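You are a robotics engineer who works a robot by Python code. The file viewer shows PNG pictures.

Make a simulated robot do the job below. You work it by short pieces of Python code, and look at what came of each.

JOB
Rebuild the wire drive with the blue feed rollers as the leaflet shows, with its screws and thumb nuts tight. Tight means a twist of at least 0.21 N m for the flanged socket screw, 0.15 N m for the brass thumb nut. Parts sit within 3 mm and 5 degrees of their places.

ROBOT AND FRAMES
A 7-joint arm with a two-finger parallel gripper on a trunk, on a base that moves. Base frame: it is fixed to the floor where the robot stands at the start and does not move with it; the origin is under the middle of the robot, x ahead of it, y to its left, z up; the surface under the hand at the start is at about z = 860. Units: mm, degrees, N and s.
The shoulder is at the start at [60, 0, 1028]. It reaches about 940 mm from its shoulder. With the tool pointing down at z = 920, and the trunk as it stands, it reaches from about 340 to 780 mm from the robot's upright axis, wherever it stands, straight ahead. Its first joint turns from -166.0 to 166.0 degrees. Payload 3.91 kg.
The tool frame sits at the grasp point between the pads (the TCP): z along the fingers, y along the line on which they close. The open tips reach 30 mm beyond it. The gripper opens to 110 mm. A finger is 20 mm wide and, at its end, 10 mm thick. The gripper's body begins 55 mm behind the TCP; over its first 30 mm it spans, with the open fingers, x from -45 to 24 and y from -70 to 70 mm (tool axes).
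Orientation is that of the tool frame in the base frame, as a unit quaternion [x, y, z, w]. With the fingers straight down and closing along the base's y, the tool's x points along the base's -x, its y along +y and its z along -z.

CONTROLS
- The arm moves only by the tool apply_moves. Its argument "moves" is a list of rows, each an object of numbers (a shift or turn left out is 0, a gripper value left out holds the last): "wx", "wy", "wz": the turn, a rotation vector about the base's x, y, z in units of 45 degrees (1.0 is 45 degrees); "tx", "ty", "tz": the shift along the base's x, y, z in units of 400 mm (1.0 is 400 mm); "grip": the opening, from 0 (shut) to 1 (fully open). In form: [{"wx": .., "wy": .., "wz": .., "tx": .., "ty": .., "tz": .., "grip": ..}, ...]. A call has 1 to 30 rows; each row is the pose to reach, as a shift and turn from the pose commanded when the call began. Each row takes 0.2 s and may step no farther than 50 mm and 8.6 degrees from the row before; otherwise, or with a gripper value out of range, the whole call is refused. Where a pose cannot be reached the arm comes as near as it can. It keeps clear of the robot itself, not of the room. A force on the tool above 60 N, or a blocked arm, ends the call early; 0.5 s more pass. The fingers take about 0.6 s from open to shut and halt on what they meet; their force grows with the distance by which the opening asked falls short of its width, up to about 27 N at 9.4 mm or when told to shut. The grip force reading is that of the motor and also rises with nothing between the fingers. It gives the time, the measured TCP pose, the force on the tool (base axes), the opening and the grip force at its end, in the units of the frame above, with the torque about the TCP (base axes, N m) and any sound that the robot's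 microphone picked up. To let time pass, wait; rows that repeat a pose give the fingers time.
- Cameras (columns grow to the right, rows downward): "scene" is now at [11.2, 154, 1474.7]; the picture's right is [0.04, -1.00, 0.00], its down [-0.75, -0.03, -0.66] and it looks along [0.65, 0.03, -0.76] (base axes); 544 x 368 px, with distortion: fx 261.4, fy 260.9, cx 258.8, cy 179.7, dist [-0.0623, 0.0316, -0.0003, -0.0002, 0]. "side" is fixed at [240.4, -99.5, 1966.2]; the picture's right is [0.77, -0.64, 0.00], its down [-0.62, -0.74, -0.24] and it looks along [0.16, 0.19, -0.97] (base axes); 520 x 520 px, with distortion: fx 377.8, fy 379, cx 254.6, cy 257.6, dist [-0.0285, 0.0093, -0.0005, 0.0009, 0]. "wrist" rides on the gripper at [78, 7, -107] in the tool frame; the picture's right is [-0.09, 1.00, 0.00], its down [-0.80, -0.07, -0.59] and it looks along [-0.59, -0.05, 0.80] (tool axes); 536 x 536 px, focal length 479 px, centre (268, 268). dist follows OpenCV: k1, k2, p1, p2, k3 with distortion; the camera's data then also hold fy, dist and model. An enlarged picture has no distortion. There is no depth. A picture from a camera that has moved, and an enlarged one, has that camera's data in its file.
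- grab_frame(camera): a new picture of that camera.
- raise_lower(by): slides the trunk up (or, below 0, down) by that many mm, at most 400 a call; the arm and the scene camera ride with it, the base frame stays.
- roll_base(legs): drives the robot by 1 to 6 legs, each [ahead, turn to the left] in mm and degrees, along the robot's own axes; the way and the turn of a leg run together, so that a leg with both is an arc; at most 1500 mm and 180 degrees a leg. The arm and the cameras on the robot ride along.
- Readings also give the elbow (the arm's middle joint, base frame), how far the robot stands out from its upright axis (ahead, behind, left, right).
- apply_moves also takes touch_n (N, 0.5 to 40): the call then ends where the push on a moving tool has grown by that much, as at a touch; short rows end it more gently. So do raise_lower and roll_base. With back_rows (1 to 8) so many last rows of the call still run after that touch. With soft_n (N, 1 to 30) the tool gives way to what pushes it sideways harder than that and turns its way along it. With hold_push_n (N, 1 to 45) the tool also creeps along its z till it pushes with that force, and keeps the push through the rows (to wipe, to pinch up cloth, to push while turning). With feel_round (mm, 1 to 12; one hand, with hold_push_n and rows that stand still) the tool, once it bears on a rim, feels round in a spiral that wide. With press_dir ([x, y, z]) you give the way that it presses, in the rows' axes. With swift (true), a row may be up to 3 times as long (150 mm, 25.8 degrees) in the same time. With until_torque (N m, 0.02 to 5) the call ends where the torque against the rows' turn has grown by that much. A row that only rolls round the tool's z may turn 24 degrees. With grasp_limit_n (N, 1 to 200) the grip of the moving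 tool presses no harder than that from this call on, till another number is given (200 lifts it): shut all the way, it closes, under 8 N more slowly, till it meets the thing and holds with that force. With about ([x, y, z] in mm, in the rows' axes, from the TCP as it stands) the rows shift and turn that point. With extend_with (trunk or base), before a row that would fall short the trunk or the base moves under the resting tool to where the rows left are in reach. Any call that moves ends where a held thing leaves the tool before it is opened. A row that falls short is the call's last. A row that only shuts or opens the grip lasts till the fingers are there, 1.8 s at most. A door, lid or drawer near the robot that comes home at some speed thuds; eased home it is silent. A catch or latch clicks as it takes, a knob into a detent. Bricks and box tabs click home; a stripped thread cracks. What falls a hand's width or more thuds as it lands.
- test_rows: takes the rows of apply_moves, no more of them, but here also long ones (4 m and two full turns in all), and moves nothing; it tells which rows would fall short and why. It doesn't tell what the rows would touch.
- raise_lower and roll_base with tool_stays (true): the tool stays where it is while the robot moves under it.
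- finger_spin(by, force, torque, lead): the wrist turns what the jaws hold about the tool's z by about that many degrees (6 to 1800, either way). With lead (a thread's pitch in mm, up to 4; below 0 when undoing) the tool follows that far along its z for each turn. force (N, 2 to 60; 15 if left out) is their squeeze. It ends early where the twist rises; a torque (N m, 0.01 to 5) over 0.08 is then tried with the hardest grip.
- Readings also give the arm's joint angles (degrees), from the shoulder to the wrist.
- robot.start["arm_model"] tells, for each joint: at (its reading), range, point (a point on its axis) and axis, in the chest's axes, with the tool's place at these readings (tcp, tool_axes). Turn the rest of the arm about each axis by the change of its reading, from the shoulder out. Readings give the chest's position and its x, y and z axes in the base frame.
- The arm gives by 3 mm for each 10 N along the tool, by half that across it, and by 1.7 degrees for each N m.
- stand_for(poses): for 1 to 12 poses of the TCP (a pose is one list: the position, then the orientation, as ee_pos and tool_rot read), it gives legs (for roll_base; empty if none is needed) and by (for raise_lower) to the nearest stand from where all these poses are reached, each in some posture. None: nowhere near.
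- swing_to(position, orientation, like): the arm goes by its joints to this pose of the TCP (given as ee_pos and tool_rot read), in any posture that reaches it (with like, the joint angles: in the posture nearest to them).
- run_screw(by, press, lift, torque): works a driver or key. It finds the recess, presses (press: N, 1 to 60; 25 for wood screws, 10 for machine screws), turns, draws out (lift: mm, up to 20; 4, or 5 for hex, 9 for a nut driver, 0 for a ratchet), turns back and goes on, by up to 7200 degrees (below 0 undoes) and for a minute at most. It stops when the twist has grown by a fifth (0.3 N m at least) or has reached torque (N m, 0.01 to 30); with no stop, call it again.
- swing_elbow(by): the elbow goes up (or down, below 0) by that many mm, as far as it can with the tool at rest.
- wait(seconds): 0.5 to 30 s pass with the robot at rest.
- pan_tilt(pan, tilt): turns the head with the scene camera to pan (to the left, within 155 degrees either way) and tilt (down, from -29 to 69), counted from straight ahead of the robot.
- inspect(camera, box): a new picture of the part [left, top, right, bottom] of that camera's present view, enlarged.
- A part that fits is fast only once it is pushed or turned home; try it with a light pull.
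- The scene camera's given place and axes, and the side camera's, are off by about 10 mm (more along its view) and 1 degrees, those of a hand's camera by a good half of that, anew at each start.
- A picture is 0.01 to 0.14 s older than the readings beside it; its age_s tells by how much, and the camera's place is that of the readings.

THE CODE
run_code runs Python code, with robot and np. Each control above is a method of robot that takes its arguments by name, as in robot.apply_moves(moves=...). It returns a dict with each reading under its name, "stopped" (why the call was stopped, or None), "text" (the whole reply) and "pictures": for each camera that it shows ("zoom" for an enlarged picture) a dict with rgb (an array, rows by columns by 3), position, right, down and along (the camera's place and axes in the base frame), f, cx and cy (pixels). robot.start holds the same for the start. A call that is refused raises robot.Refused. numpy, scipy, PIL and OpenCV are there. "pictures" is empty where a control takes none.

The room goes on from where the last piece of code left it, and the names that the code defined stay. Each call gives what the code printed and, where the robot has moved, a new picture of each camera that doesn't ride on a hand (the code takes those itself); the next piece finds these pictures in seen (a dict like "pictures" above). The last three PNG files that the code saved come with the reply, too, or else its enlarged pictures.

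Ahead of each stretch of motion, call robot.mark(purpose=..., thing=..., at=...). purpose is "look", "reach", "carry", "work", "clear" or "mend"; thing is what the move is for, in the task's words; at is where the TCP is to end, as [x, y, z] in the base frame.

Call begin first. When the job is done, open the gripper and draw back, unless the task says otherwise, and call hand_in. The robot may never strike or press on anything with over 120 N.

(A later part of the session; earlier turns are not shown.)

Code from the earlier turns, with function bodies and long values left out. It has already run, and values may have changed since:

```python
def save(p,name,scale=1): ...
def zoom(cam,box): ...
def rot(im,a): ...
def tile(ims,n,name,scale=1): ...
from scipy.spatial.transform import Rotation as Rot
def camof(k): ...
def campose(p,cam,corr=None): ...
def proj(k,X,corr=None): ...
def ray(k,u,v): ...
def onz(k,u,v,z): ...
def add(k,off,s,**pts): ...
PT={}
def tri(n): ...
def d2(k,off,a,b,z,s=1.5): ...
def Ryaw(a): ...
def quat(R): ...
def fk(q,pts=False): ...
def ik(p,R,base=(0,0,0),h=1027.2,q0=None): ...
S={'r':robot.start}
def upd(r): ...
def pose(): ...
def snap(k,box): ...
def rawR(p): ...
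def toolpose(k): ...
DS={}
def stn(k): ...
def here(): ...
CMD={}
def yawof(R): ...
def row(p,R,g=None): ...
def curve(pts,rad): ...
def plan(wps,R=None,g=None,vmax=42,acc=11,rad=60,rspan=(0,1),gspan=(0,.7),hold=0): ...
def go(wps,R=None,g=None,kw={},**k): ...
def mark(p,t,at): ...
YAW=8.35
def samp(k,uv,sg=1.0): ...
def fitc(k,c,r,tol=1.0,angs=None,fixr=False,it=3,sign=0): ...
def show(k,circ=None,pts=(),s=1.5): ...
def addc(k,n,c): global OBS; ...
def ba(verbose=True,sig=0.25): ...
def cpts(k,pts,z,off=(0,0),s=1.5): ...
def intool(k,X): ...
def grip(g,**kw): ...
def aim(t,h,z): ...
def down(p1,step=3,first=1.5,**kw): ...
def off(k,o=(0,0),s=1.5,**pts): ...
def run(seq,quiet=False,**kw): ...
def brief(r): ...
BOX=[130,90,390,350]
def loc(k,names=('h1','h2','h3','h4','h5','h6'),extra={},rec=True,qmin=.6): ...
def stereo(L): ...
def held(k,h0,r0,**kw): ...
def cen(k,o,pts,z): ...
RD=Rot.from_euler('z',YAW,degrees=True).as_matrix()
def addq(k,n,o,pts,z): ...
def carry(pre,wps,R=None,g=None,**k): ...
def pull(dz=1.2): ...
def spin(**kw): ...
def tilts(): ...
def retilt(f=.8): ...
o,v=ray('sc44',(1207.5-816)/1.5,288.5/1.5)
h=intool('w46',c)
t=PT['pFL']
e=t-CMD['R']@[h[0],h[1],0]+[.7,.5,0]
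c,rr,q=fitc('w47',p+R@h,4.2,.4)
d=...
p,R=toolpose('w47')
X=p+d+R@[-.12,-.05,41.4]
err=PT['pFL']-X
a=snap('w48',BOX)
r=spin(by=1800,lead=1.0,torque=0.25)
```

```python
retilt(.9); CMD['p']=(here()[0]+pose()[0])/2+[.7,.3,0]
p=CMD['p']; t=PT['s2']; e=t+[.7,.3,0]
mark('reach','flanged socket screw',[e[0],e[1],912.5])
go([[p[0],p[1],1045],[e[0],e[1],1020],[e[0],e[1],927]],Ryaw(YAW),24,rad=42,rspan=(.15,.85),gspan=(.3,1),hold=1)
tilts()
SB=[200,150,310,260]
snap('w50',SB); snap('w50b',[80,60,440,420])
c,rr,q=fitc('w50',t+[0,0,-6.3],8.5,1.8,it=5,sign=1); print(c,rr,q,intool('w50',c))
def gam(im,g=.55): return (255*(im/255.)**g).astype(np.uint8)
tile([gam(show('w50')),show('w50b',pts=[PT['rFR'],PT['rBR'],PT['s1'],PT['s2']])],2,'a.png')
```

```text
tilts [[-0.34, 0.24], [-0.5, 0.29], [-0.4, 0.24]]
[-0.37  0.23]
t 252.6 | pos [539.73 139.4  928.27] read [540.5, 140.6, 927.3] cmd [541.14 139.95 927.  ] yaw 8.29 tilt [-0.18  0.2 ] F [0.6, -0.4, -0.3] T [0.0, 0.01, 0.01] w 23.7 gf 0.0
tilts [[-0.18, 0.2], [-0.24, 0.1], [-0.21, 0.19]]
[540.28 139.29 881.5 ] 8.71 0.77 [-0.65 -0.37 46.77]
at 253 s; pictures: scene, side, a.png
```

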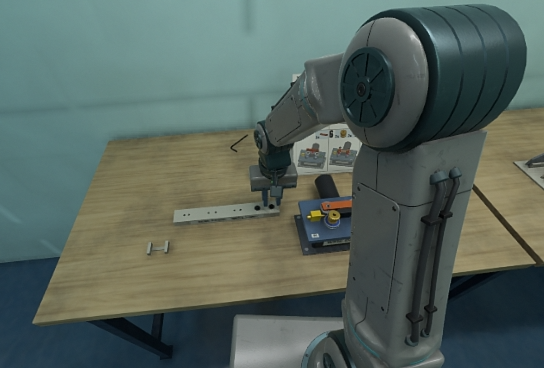

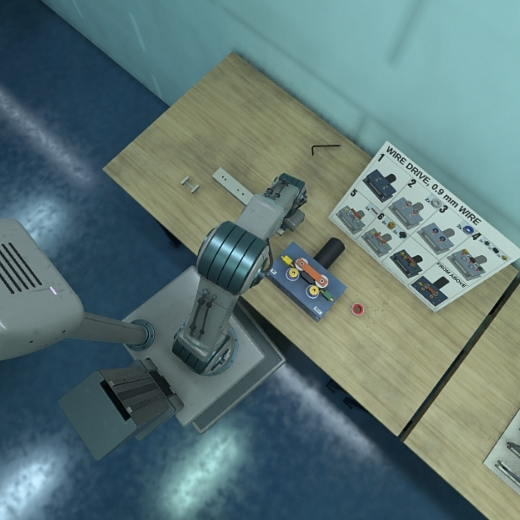

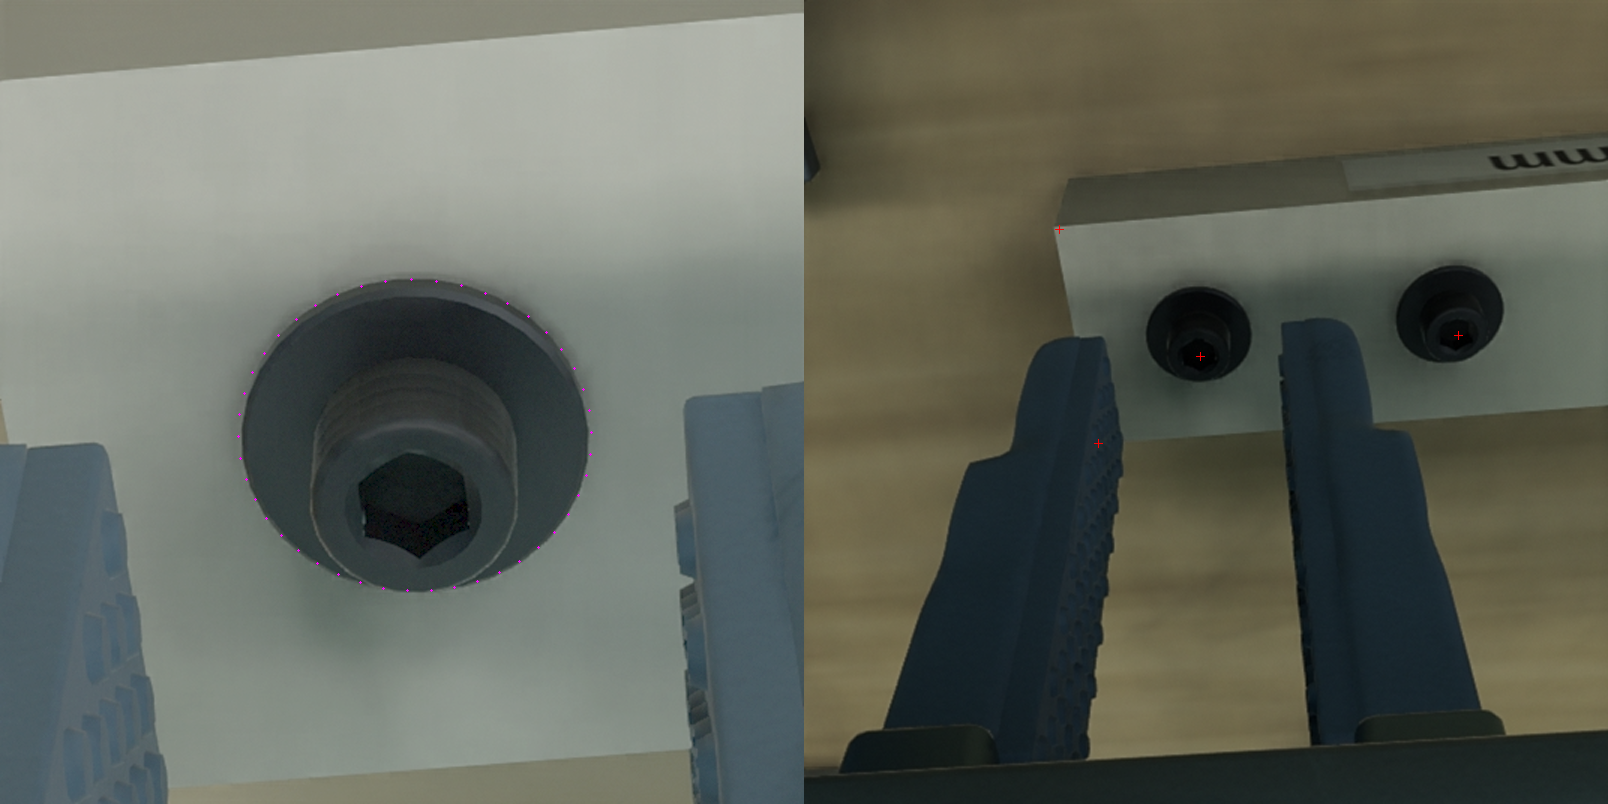

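```python
add('w50b',(804,0),1.5,rFR=(1055,228),s1=(1456,334.5)); add('w50',(0,0),1.5,s2=(414.5,505))
ba(False,sig=.6); d=DS[stn('w50')]; zr=PT['rFR'][2]-d[2]
E=[onz('w50',u/1.5,v/1.5,zr)@RD for u,v in [(0,80),(804,13),(170,789),(690,751)]]; print(np.array(E)[:,0],(PT['rBR']-PT['rFR'])@RD,d)
c1,r1,q=fitc('w50',PT['s2']*[1,1,0]+[-d[0],-d[1],zr],8.6,.5,angs=np.arange(130,250,3),sign=1,fixr=True); print(intool('w50',c1),r1,q)
c2,r2=cpts('w50',[(414,297),(242,443),(588,443),(300,554),(520,565)],zr+1.6); print(intool('w50',c2),r2)
c3,r3=cpts('w50',[(346,510),(482,510),(414,568),(414,451)],zr+7.6); print(intool('w50',c3),r3)
```

```text
res si_drive cFL [ 0.28 -2.73]
  res w1b grn [0.37 2.48]
{'scene': array([ 2.55, -7.34,  2.82,  0.52, -0.32,  0.74]), 'side': array([-0.63,  0.02, -3.31,  0.29, -0.06, -0.4 ]), 'wrist': array([ 2.77, -5.81, -1.9 ,  0.4 ,  0.37, -0.06])} {'fw': 9.59, 'fz': 29.95, 'fb': 1.13} 0.6215035710337684
station offsets max [1.43 1.29 1.21]
[534.52 534.54 574.81 574.88] [39.84 -0.05 -0.03] [ 0.13  0.41 -0.09]
[-0.75 -0.42 47.27] 8.6 0.88
[-0.62 -0.4  45.67] 8.39473344497526
[-0.51 -0.37 39.67] 3.2268695278792987
at 253 s; pictures: none, as the robot has not moved
```

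```python
retilt(.9)
p=CMD['p']+Ryaw(YAW)@[-.27,-.35,0]+[-.1,.1,-14.7]
go([p],Ryaw(YAW),acc=5,hold=1)
snap('w51',SB); snap('w51b',[80,60,440,420])
r=grip(0); tilts()
snap('w52',SB)
tile([gam(show('w51')),gam(show('w52')),show('w51b',pts=[PT['rFR'],PT['s1'],PT['s2']])],2,'a.png')
```

```text
tilts [[-0.18, 0.2], [-0.24, 0.1], [-0.21, 0.19]]
[-0.19  0.15]
t 253.6 | pos [539.73 140.44 913.3 ] read [540.2, 139.2, 913.0] cmd [541.36 139.75 912.3 ] yaw 8.29 tilt [0.2  0.33] F [0.2, 0.2, 0.1] T [-0.01, 0.01, 0.01] w 23.7 gf 0.0
t 254.2 | pos [539.71 140.51 913.08] read [540.2, 139.3, 912.7] cmd [541.36 139.75 912.3 ] yaw 8.29 tilt [0.18 0.31] F [0.2, -0.4, -0.3] T [0.03, 0.0, -0.02] w 8.2 gf 26.9
   >> mean force: [-0.35, 0.06, 0.05]
tilts [[0.18, 0.31], [0.33, 0.14], [0.25, 0.17]]
at 254 s; pictures: scene, side, a.png
```

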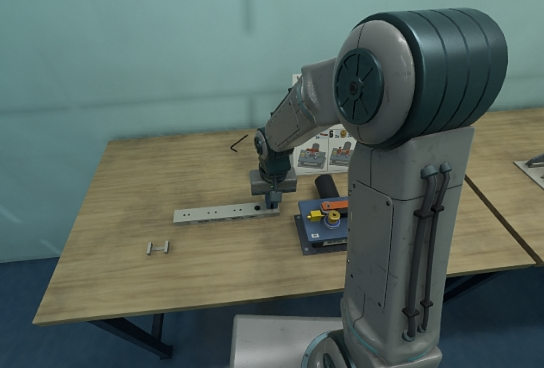

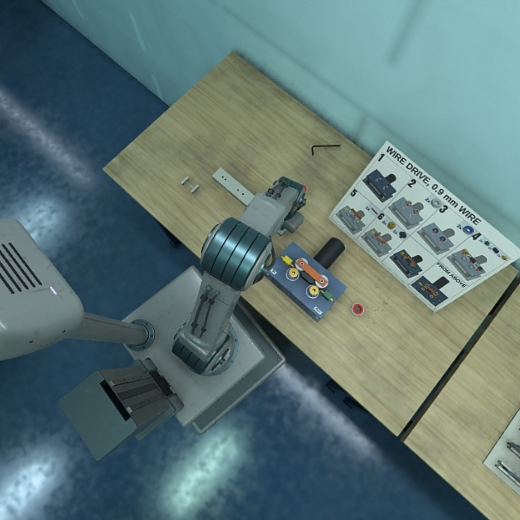

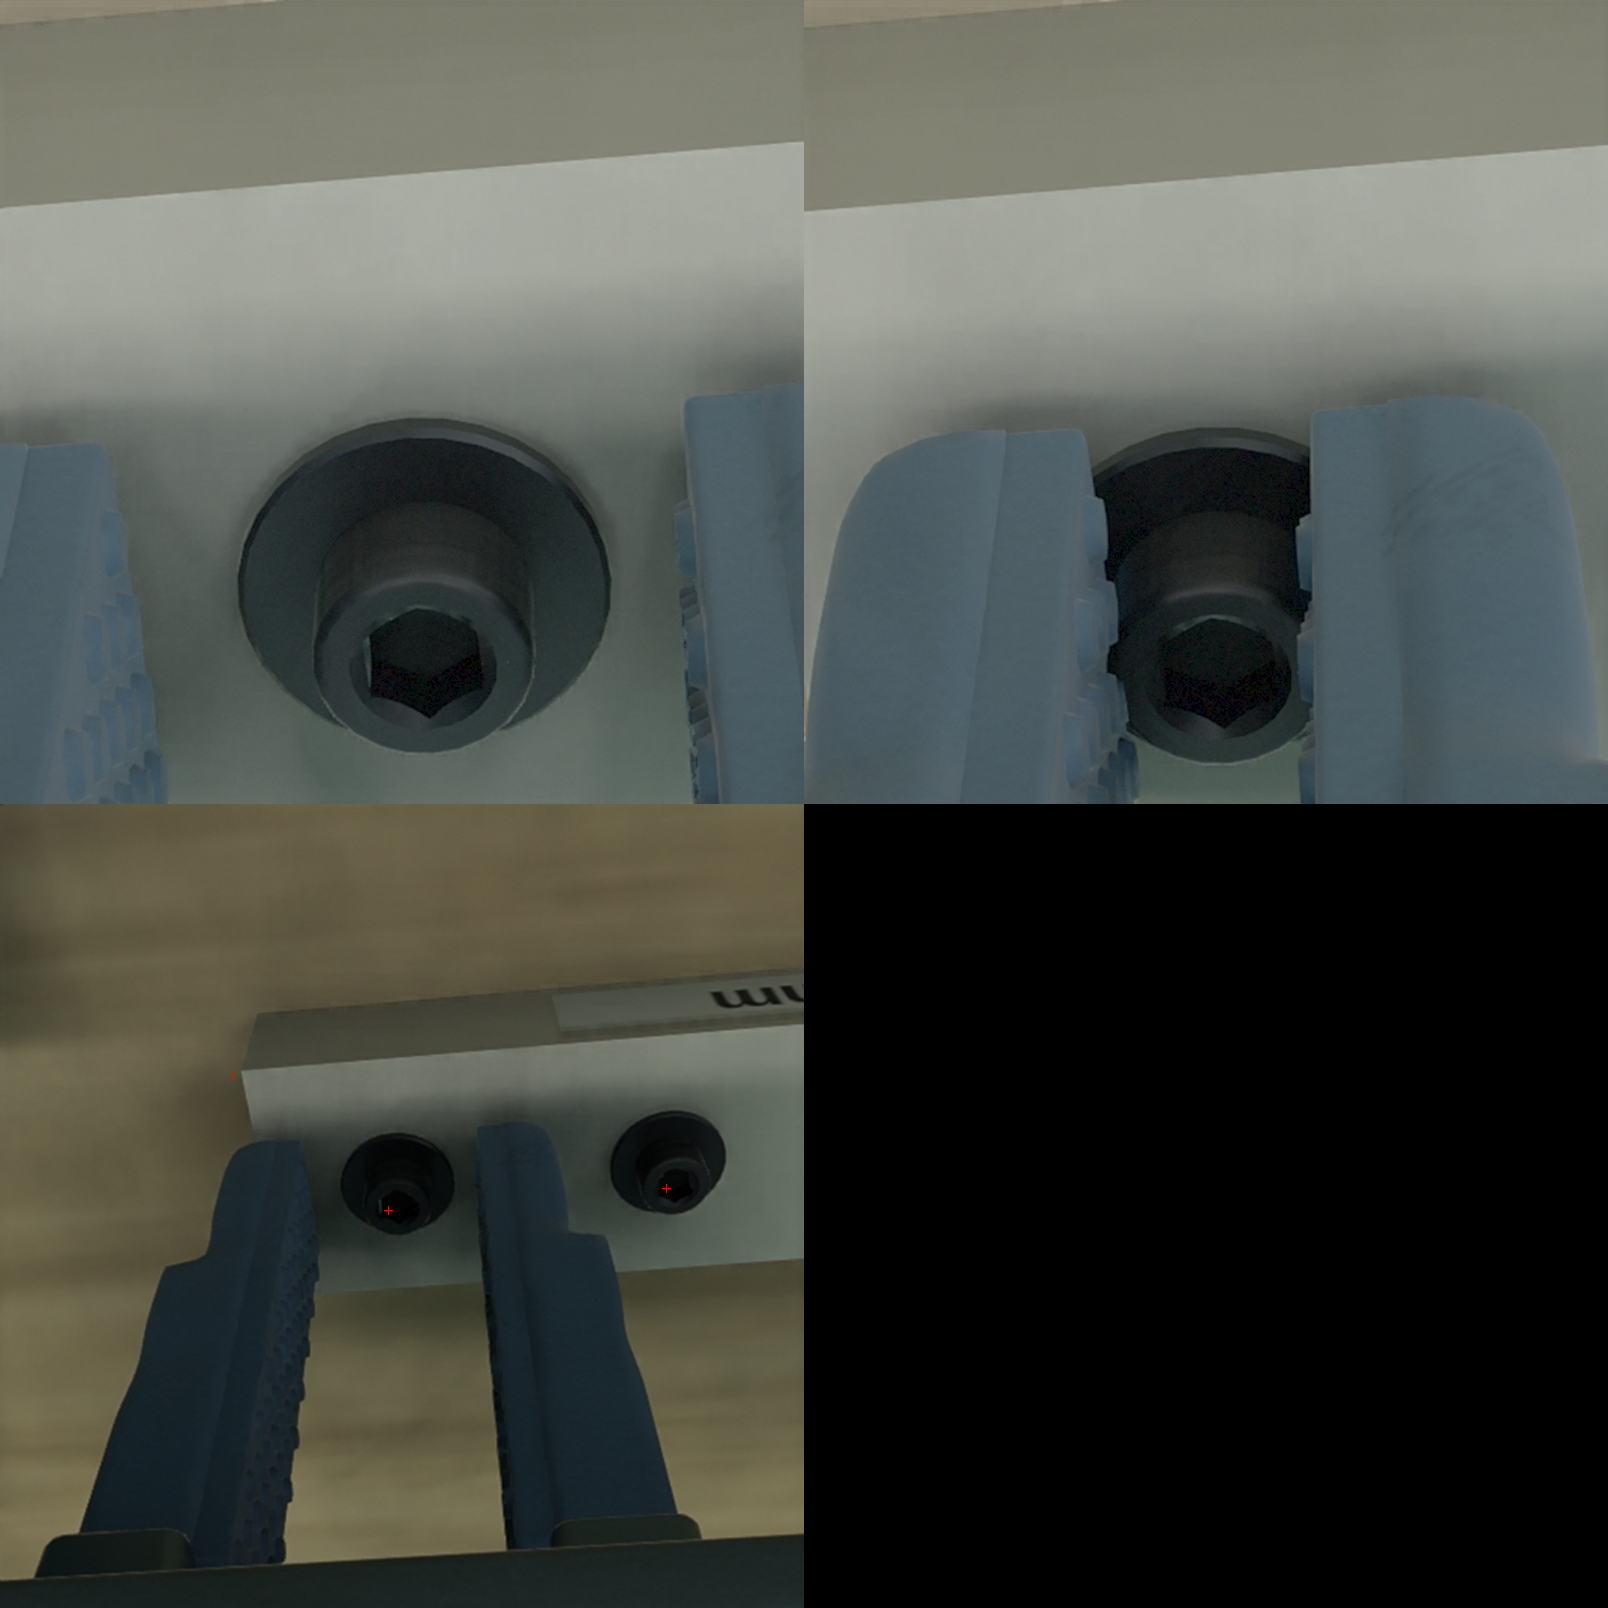

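```python
def hsoc(k,uv,hz):
    p,R=toolpose(k); o,v=ray(k,uv[0]/1.5,uv[1]/1.5); o=R.T@(o-p); v=R.T@v; return o+v*(hz-o[2])/v[2]
print(hsoc('w51',(424,663),25.2),hsoc('w52',(1222-804,673),25.1))
t=PT['pBR']; p=CMD['p']; e=t+[.3,.3,0]
mark('carry','flanged socket screw',[e[0],e[1],991])
r=carry([3,8],[[p[0],p[1],1050],[e[0],e[1],1055],[e[0],e[1],1008]],rad=42,hold=1); tilts()
snap('w53',SB); snap('w53b',[0,0,536,536]); snap('w53c',BOX); snap('sc53',[340,182,385,213])
tile([gam(show('w53',pts=[PT['pBR']])),show('w53b',pts=[PT[n] for n in ('pBL','pBR','cFR','cBR')]),show('w53c'),show('sc53',pts=[PT['pBR']])],2,'a.png')
```

```text
[ 0.1   0.35 25.2 ] [-0.34  0.04 25.1 ]
t 257.5 | pos [ 502.51  -68.69 1007.12] read [503.5, -68.7, 1008.4] cmd [ 504.63  -68.44 1008.  ] yaw 8.29 tilt [0.08 0.2 ] F [-0.2, 0.0, -0.1] T [0.02, -0.02, 0.0] w 8.2 gf 27.1
tilts [[0.08, 0.2], [0.22, 0.13], [0.25, 0.21]]
at 258 s; pictures: scene, side, a.png
```

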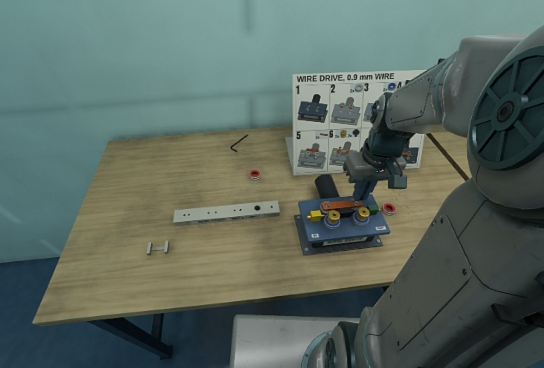

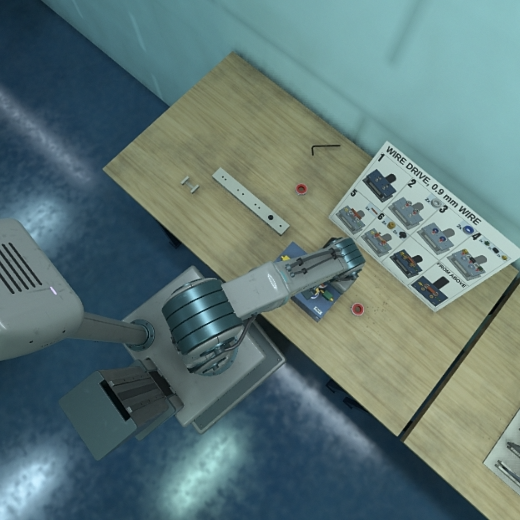

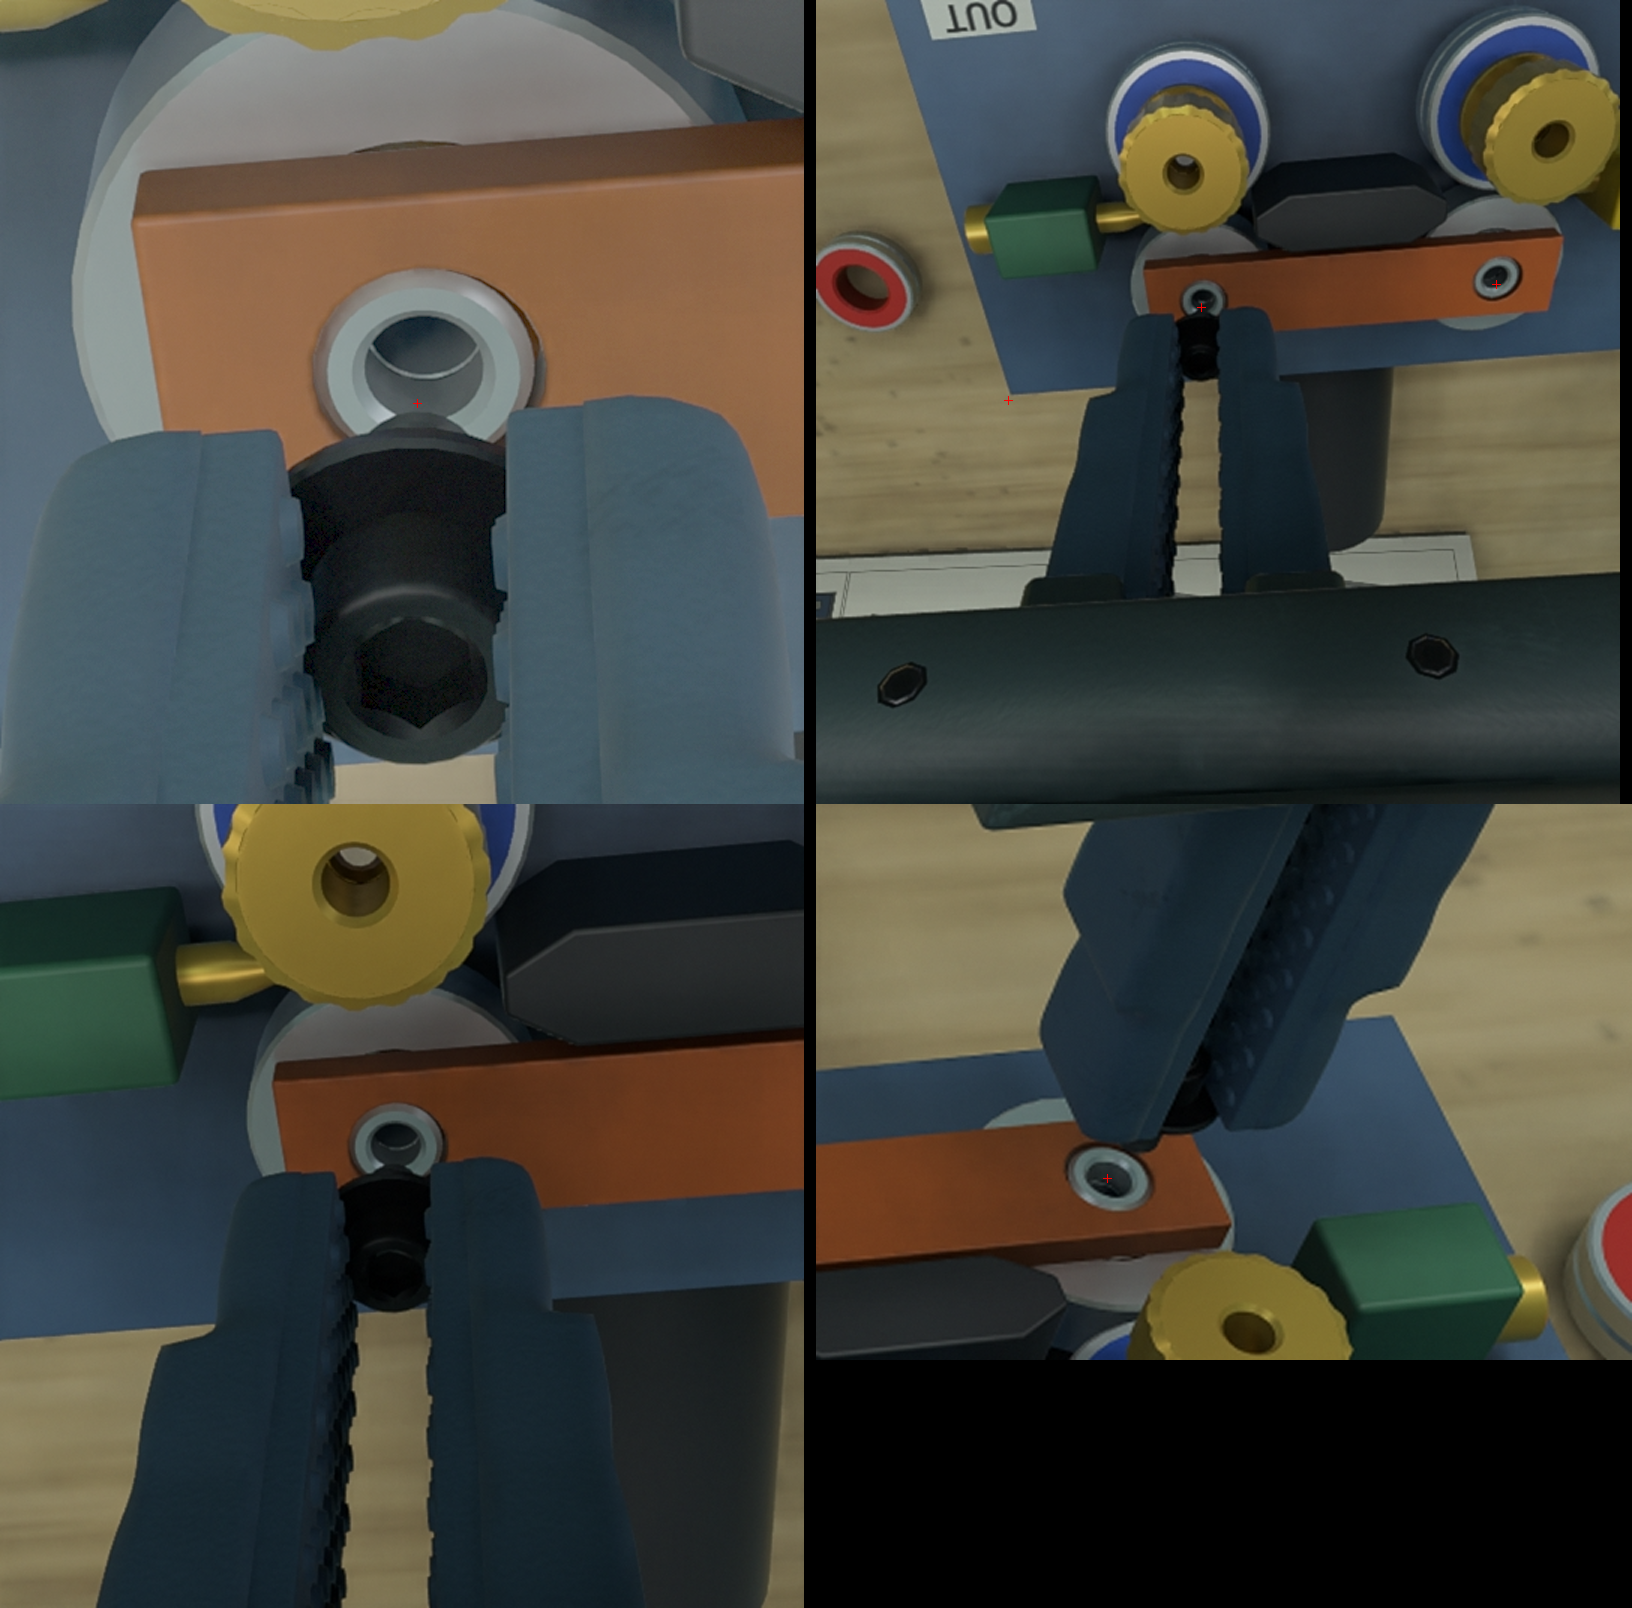

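```python
c,rr,q=fitc('w53',onz('w53',424/1.5,370/1.5,PT['pBR'][2]),5.0,.4,angs=np.arange(50,315,4)); print(c,rr,q)
uv=proj('w53b',c)*1.5
c2,rr,q=fitc('w53b',onz('w53b',(1497-816)/1.5,277.5/1.5,PT['pBL'][2]),5.0,.4); print(c2,rr,q,proj('w53b',c2)*1.5+[816,0])
d=loc('w53b',names=(),extra=dict(pBR=uv,pBL=(1497-816,277.5),cBR=(1010-816,394.5)))
p,R=toolpose('w53'); X=p+d+R@[-.34,0,44.3]; T=onz('w53',*proj('w53',c),PT['pBR'][2]-d[2])+d; err=T-X; print('err',err,PT['pBR']-X,'true z',p[2]+d[2])
for L in (10,12,14): print(L,hsoc('w53',(418,412),32.4+L-.6))
assert np.abs(err[:2]).max()<2.5
r=down(CMD['p']+[err[0]+.05,err[1],-21.5],first=3,step=2.2,touch_n=3)
tile([gam(snap('w54',SB)),snap('sc54',[340,182,385,213])],2,'a.png',1.5)
```

```text
[502.67 -68.52 954.75] 4.86 0.96
[492.22   2.07 954.72] 5.01 0.7 [1496.57  278.16]
true-read [ 1.12 -0.18  1.21] rms 0.5473834910944342
err [ 0.42 -0.01 -9.28] [ 0.3  -0.07 -9.28] true z 1008.3341461472418
10 [ 3.59  0.19 41.8 ]
12 [ 2.5   0.06 43.8 ]
14 [ 1.41 -0.08 45.8 ]
t 259.9 | pos [503.26 -68.44 991.38] read [504.1, -68.4, 991.7] cmd [505.09 -68.45 991.56] yaw 8.34 tilt [0.27 0.19] F [0.1, -0.4, 0.8] T [-0.01, -0.01, -0.04] w 8.2 gf 27.2
   >> stopped in row 9: the force on the tool changed by as much as was asked; the commanded pose now lies on the row's line, as far along as the tool got
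at 260 s; pictures: scene, side, a.png
```

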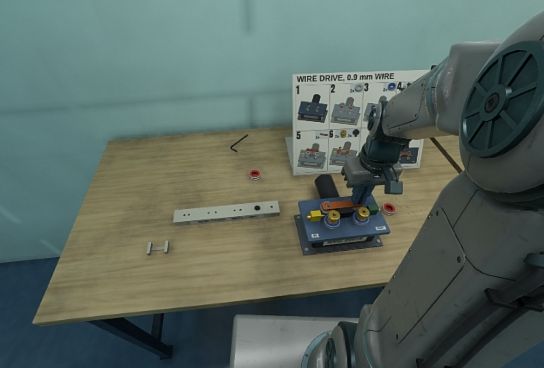

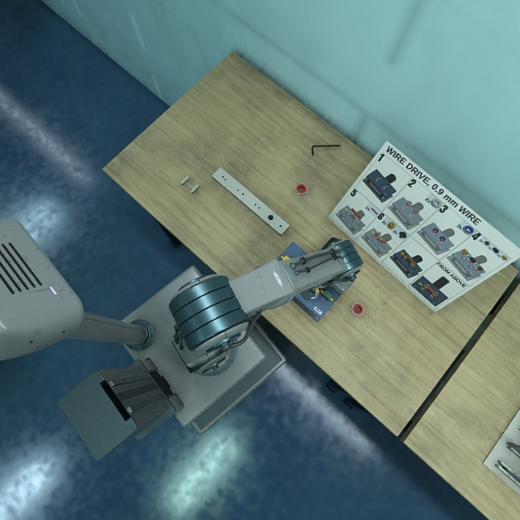

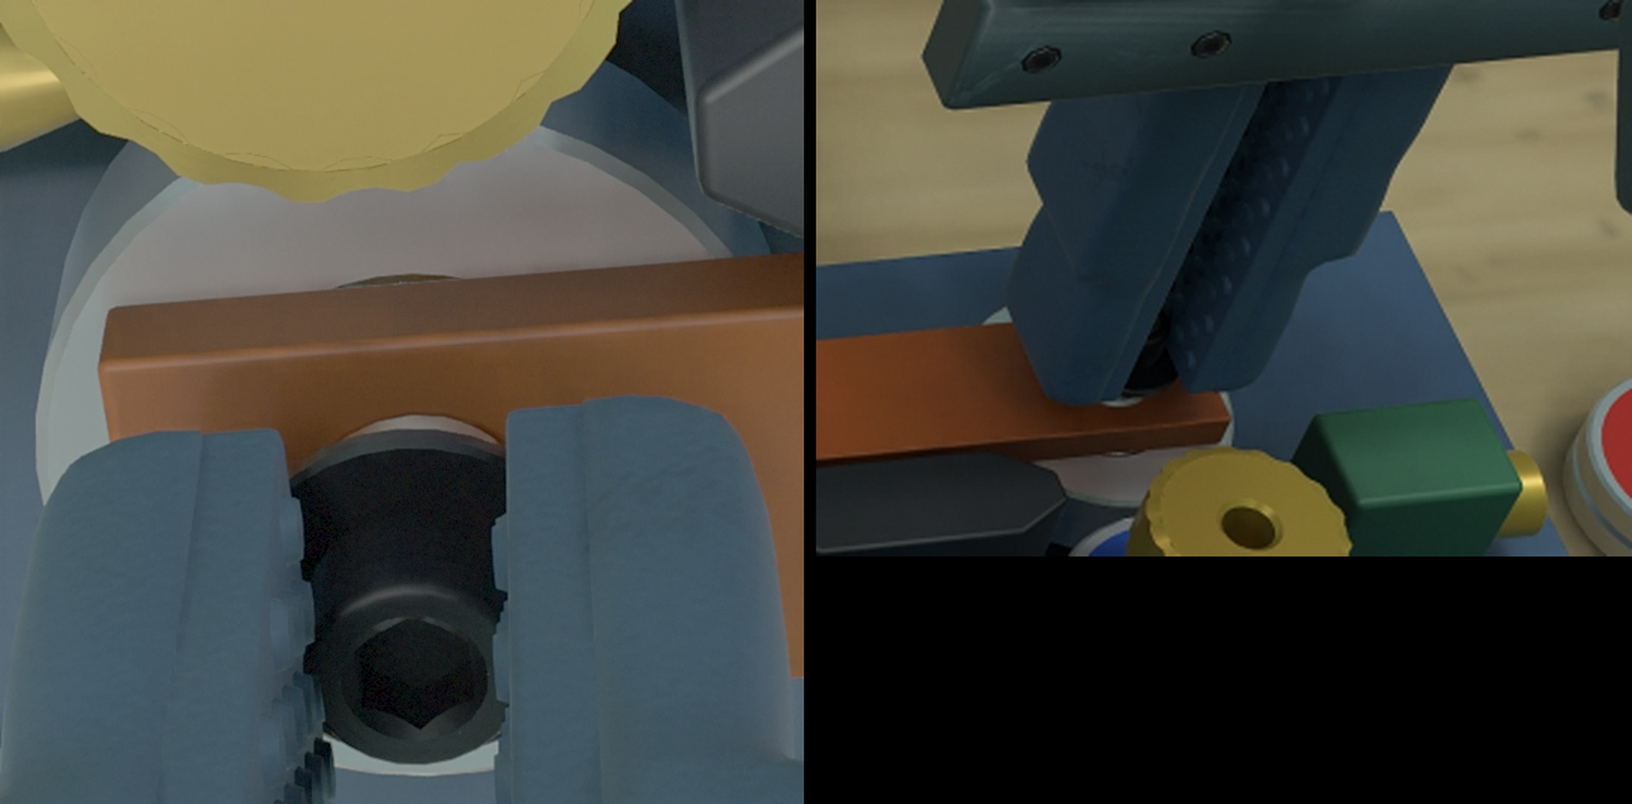

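```python
mark('work','flanged socket screw',CMD['p']+[0,0,-4])
r=spin(by=1700,lead=1.0,torque=0.27)
tile([gam(snap('w55',SB)),snap('sc55',[340,182,385,213])],2,'a.png',1.5)
```

```text
t 319.9 | pos [504.83 -69.43 987.33] read [505.5, -66.3, 987.1] cmd [505.09 -68.45 987.22] yaw -71.99 tilt [-0.03 -0.4 ] F [0.4, -0.2, 0.7] T [-0.01, 0.0, 0.01] w 16.0 gf 0.1
   >> mean force: [0.22, 0.0, 0.42]
   >> fingers rolled: 1700.0
   >> strokes: 11
[1.7, 5.6, -9.5, 127.4, 0.7, 47.0, 60.3]
at 320 s; pictures: scene, side, a.png
```

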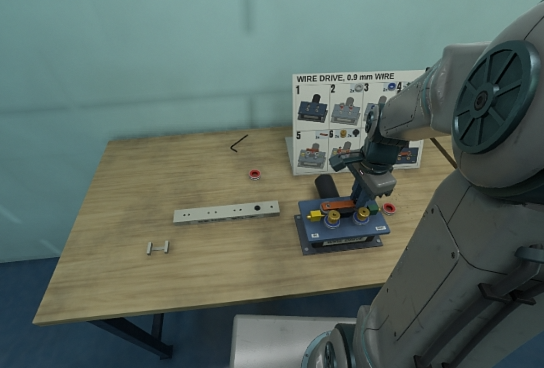

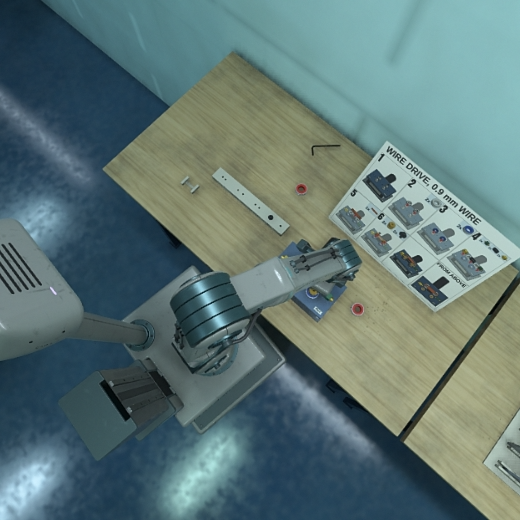

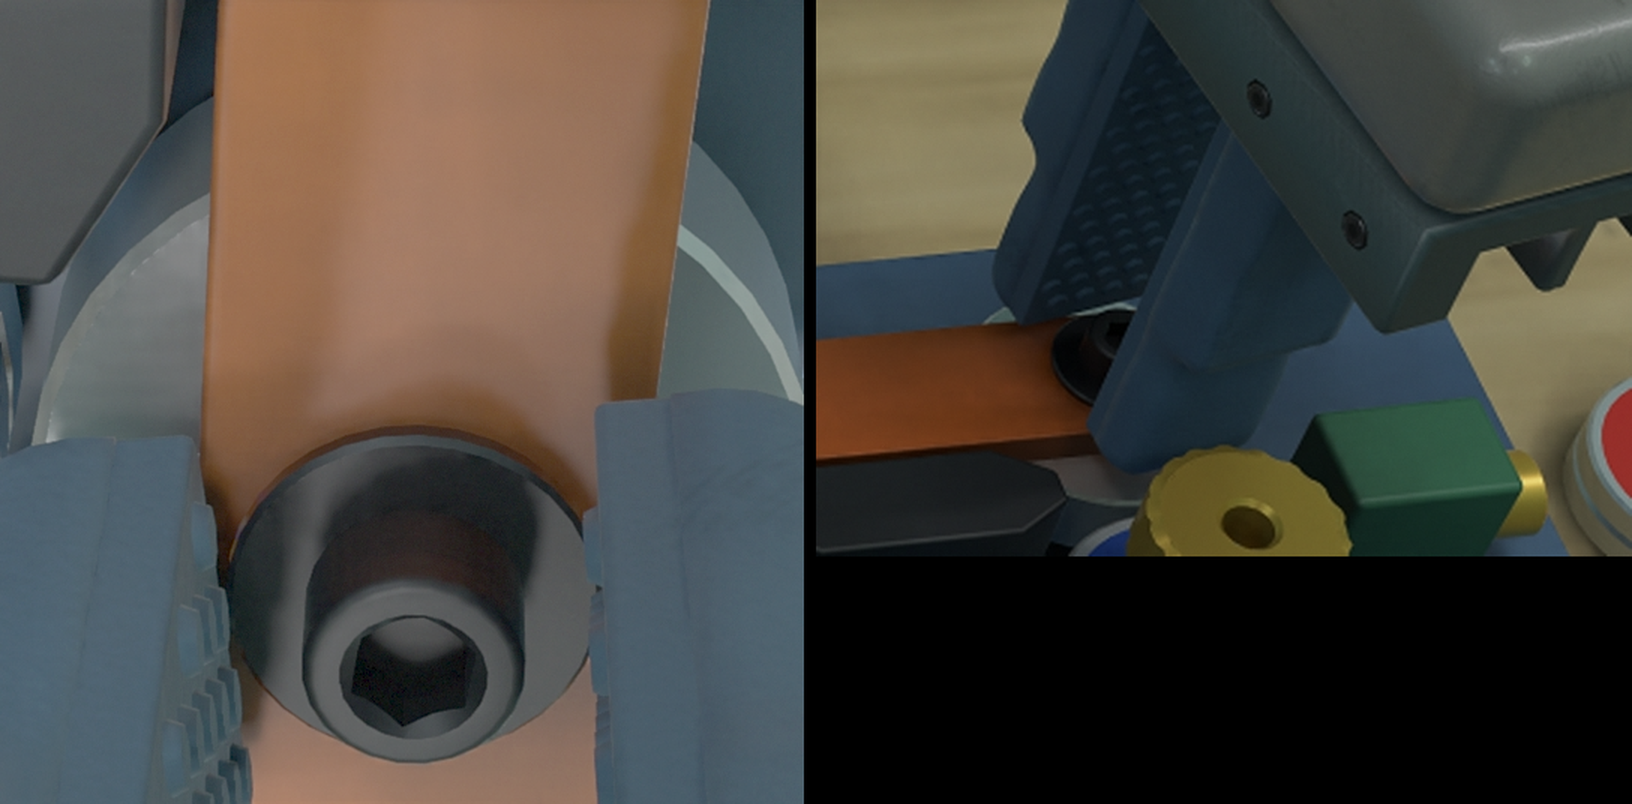

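```python
def turn(deg,step=5,dz=0,**kw):
    n=int(np.ceil(abs(deg)/step)); R0_=CMD['R']; p=CMD['p'].copy()
    seq=[(p+[0,0,dz*(i+1)/n],Rot.from_euler('z',deg*(i+1)/n,degrees=True).as_matrix()@R0_,None) for i in range(n)]
    r=upd(robot.apply_moves(moves=[row(*s) for s in seq],**kw))
    CMD['p'],CMD['R']=seq[-1][:2]
    if r['stopped']: CMD['R']=Ryaw(yawof(here()[1]))
    brief(r); return r
r=grip(0,grasp_limit_n=200)
a=gam(snap('w56',SB))
r=turn(-40,until_torque=0.27)
tile([a,gam(snap('w57',SB))],2,'a.png',1.5)
```

```text
t 320.4 | pos [504.89 -69.35 987.43] read [505.5, -66.3, 987.2] cmd [505.09 -68.45 987.22] yaw -72.01 tilt [-0.09 -0.41] F [-0.7, -0.3, 0.5] T [-0.01, -0.01, 0.01] w 8.4 gf 26.9
   >> mean force: [-0.21, -0.35, 0.55]
t 322.5 | pos [504.31 -68.34 986.39] read [505.7, -66.3, 987.1] cmd [505.09 -68.45 987.22] yaw -112.10 tilt [-0.32 -0.23] F [-0.3, -0.2, 1.2] T [0.01, -0.02, 0.0] w 8.4 gf 27.4
at 322 s; pictures: scene, side, a.png
```

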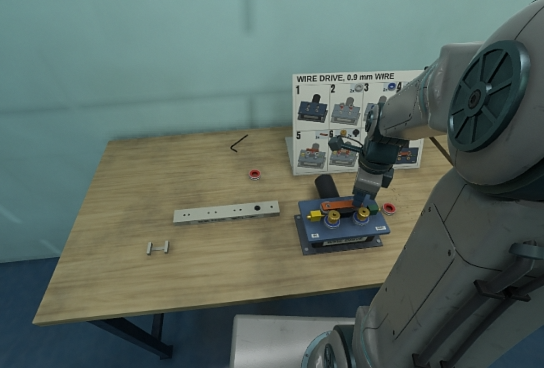

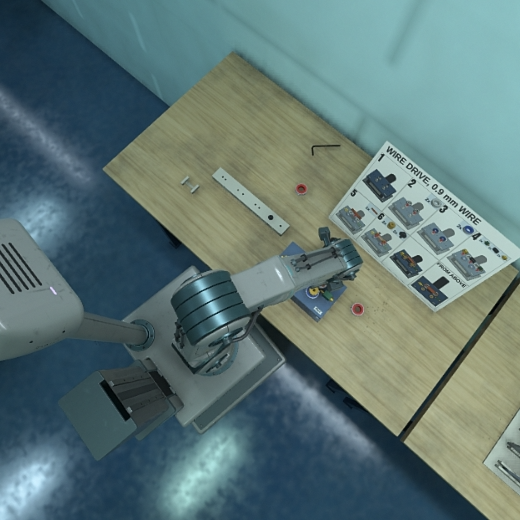

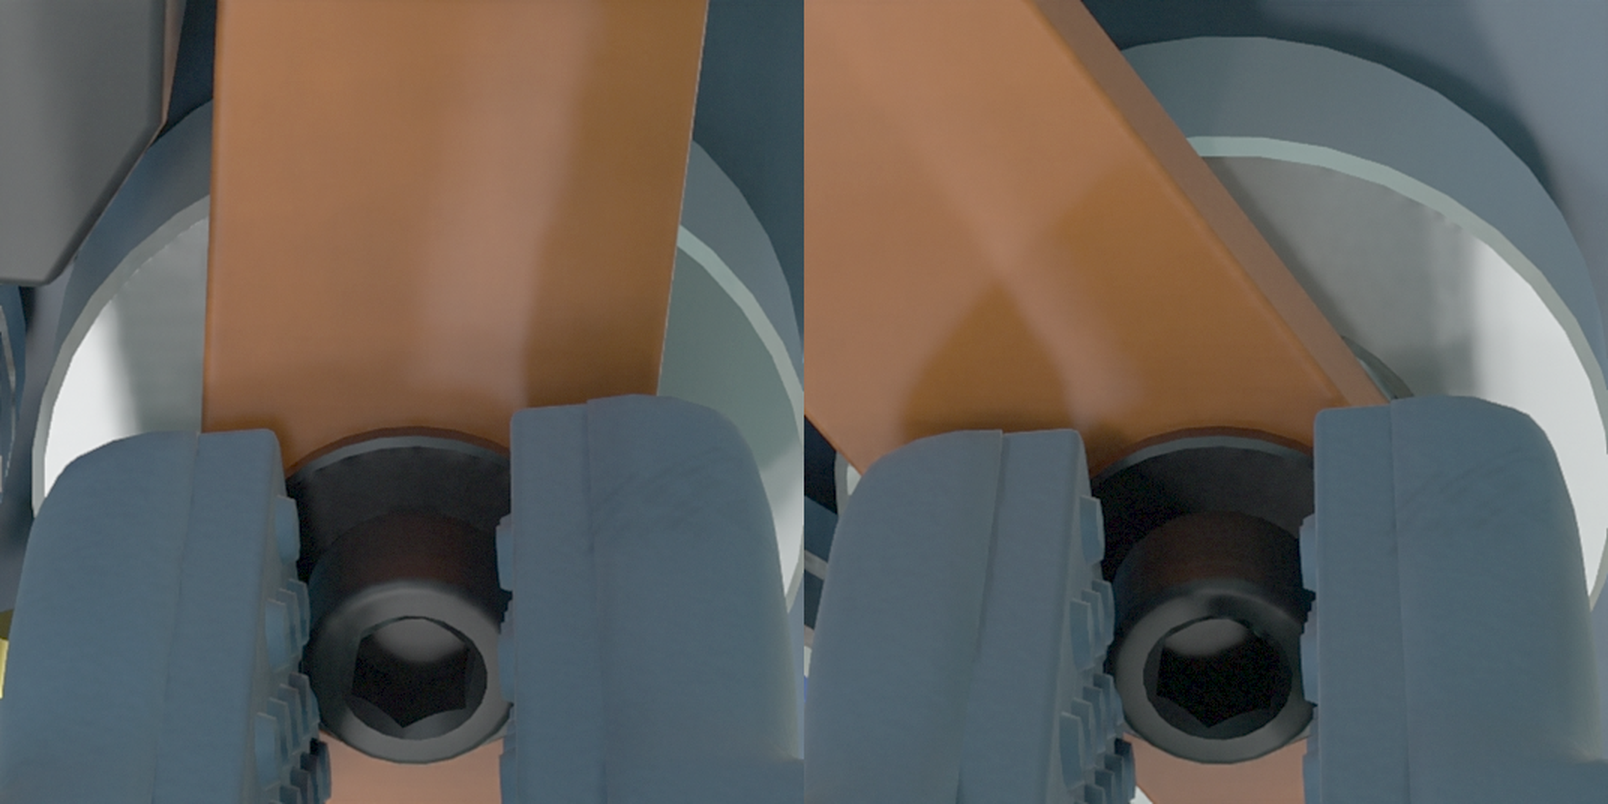

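```python
r=spin(by=480,lead=1.0,torque=0.27,force=27)
tile([gam(snap('w58',SB)),snap('sc58',[340,182,385,213])],2,'a.png',1.5)
```

```text
t 340.4 | pos [505.12 -68.39 986.6 ] read [505.8, -66.5, 986.6] cmd [505.09 -68.45 986.6 ] yaw -8.38 tilt [ 0.19 -0.15] F [-0.1, -0.1, -0.4] T [-0.01, -0.01, 0.03] w 15.9 gf 0.1
   >> mean force: [0.05, -0.08, -0.07]
   >> fingers rolled: 243.0
   >> strokes: 4
   >> stopped: it turns too hard, or the strokes slip, at about 0.15 N m
[5.9, 5.6, -5.3, 127.5, 0.5, 46.8, -3.1]
at 340 s; pictures: scene, side, a.png
```

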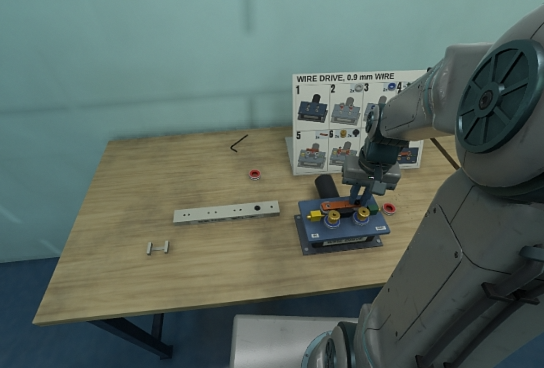

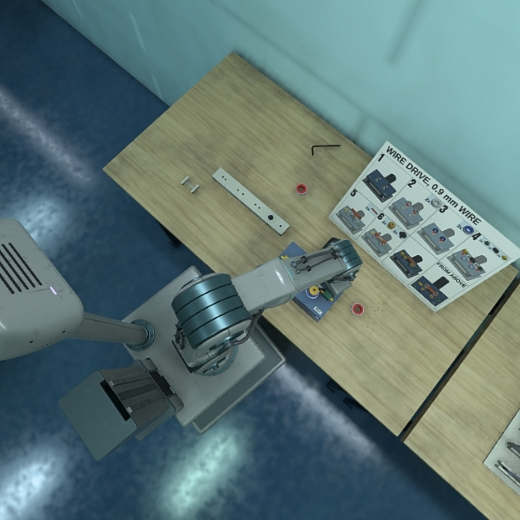

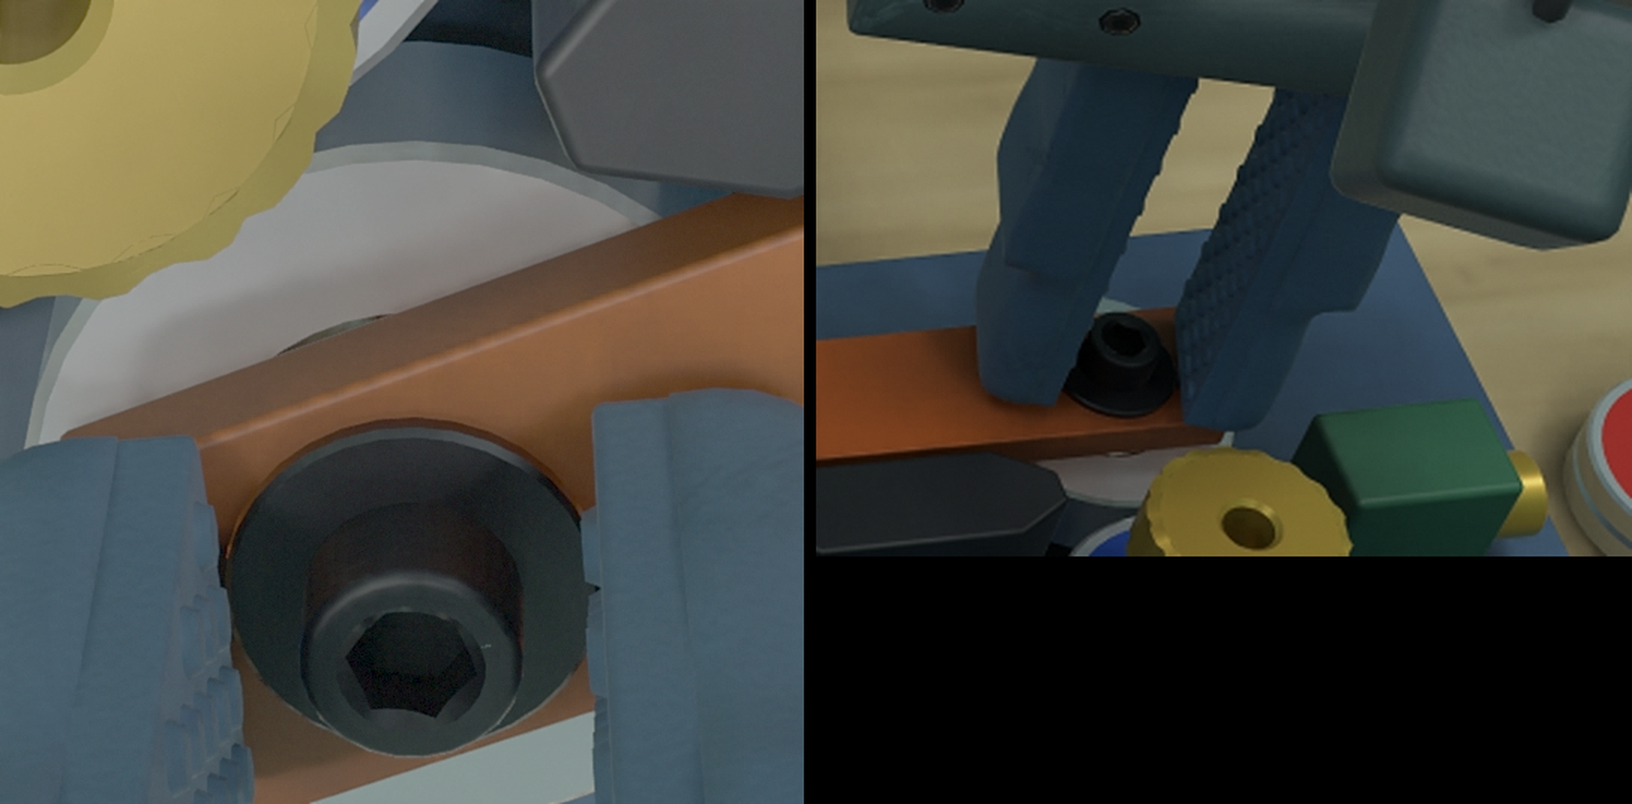

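```python
h=hsoc('w58',(412,666),25.2); print(h); tilts()
p=CMD['p']+CMD['R']@[h[0],h[1],0]
r=run([(p,CMD['R'],22)])
r=down(CMD['p']+[0,0,-3.6],first=1,step=.4,touch_n=2)
tile([gam(snap('w59',SB)),snap('sc59',[340,182,385,213])],2,'a.png',1.5)
```

```text
[-0.01 -0.19 25.2 ]
tilts [[0.19, -0.15], [0.22, -0.13], [0.09, -0.18]]
t 341.0 | pos [505.12 -68.4  986.5 ] read [505.7, -67.7, 986.2] cmd [505.07 -68.65 986.6 ] yaw -8.39 tilt [ 0.19 -0.15] F [-0.7, -0.5, 0.6] T [0.0, -0.03, -0.03] w 21.7 gf 0.0
t 342.6 | pos [504.11 -69.11 984.38] read [504.7, -69.4, 985.1] cmd [505.07 -68.65 984.74] yaw -8.36 tilt [ 0.12 -0.07] F [0.0, -0.8, 0.6] T [0.02, -0.02, 0.0] w 21.7 gf 0.1
   >> stopped in row 5: the force on the tool changed by as much as was asked; the commanded pose now lies on the row's line, as far along as the tool got
at 343 s; pictures: scene, side, a.png
```

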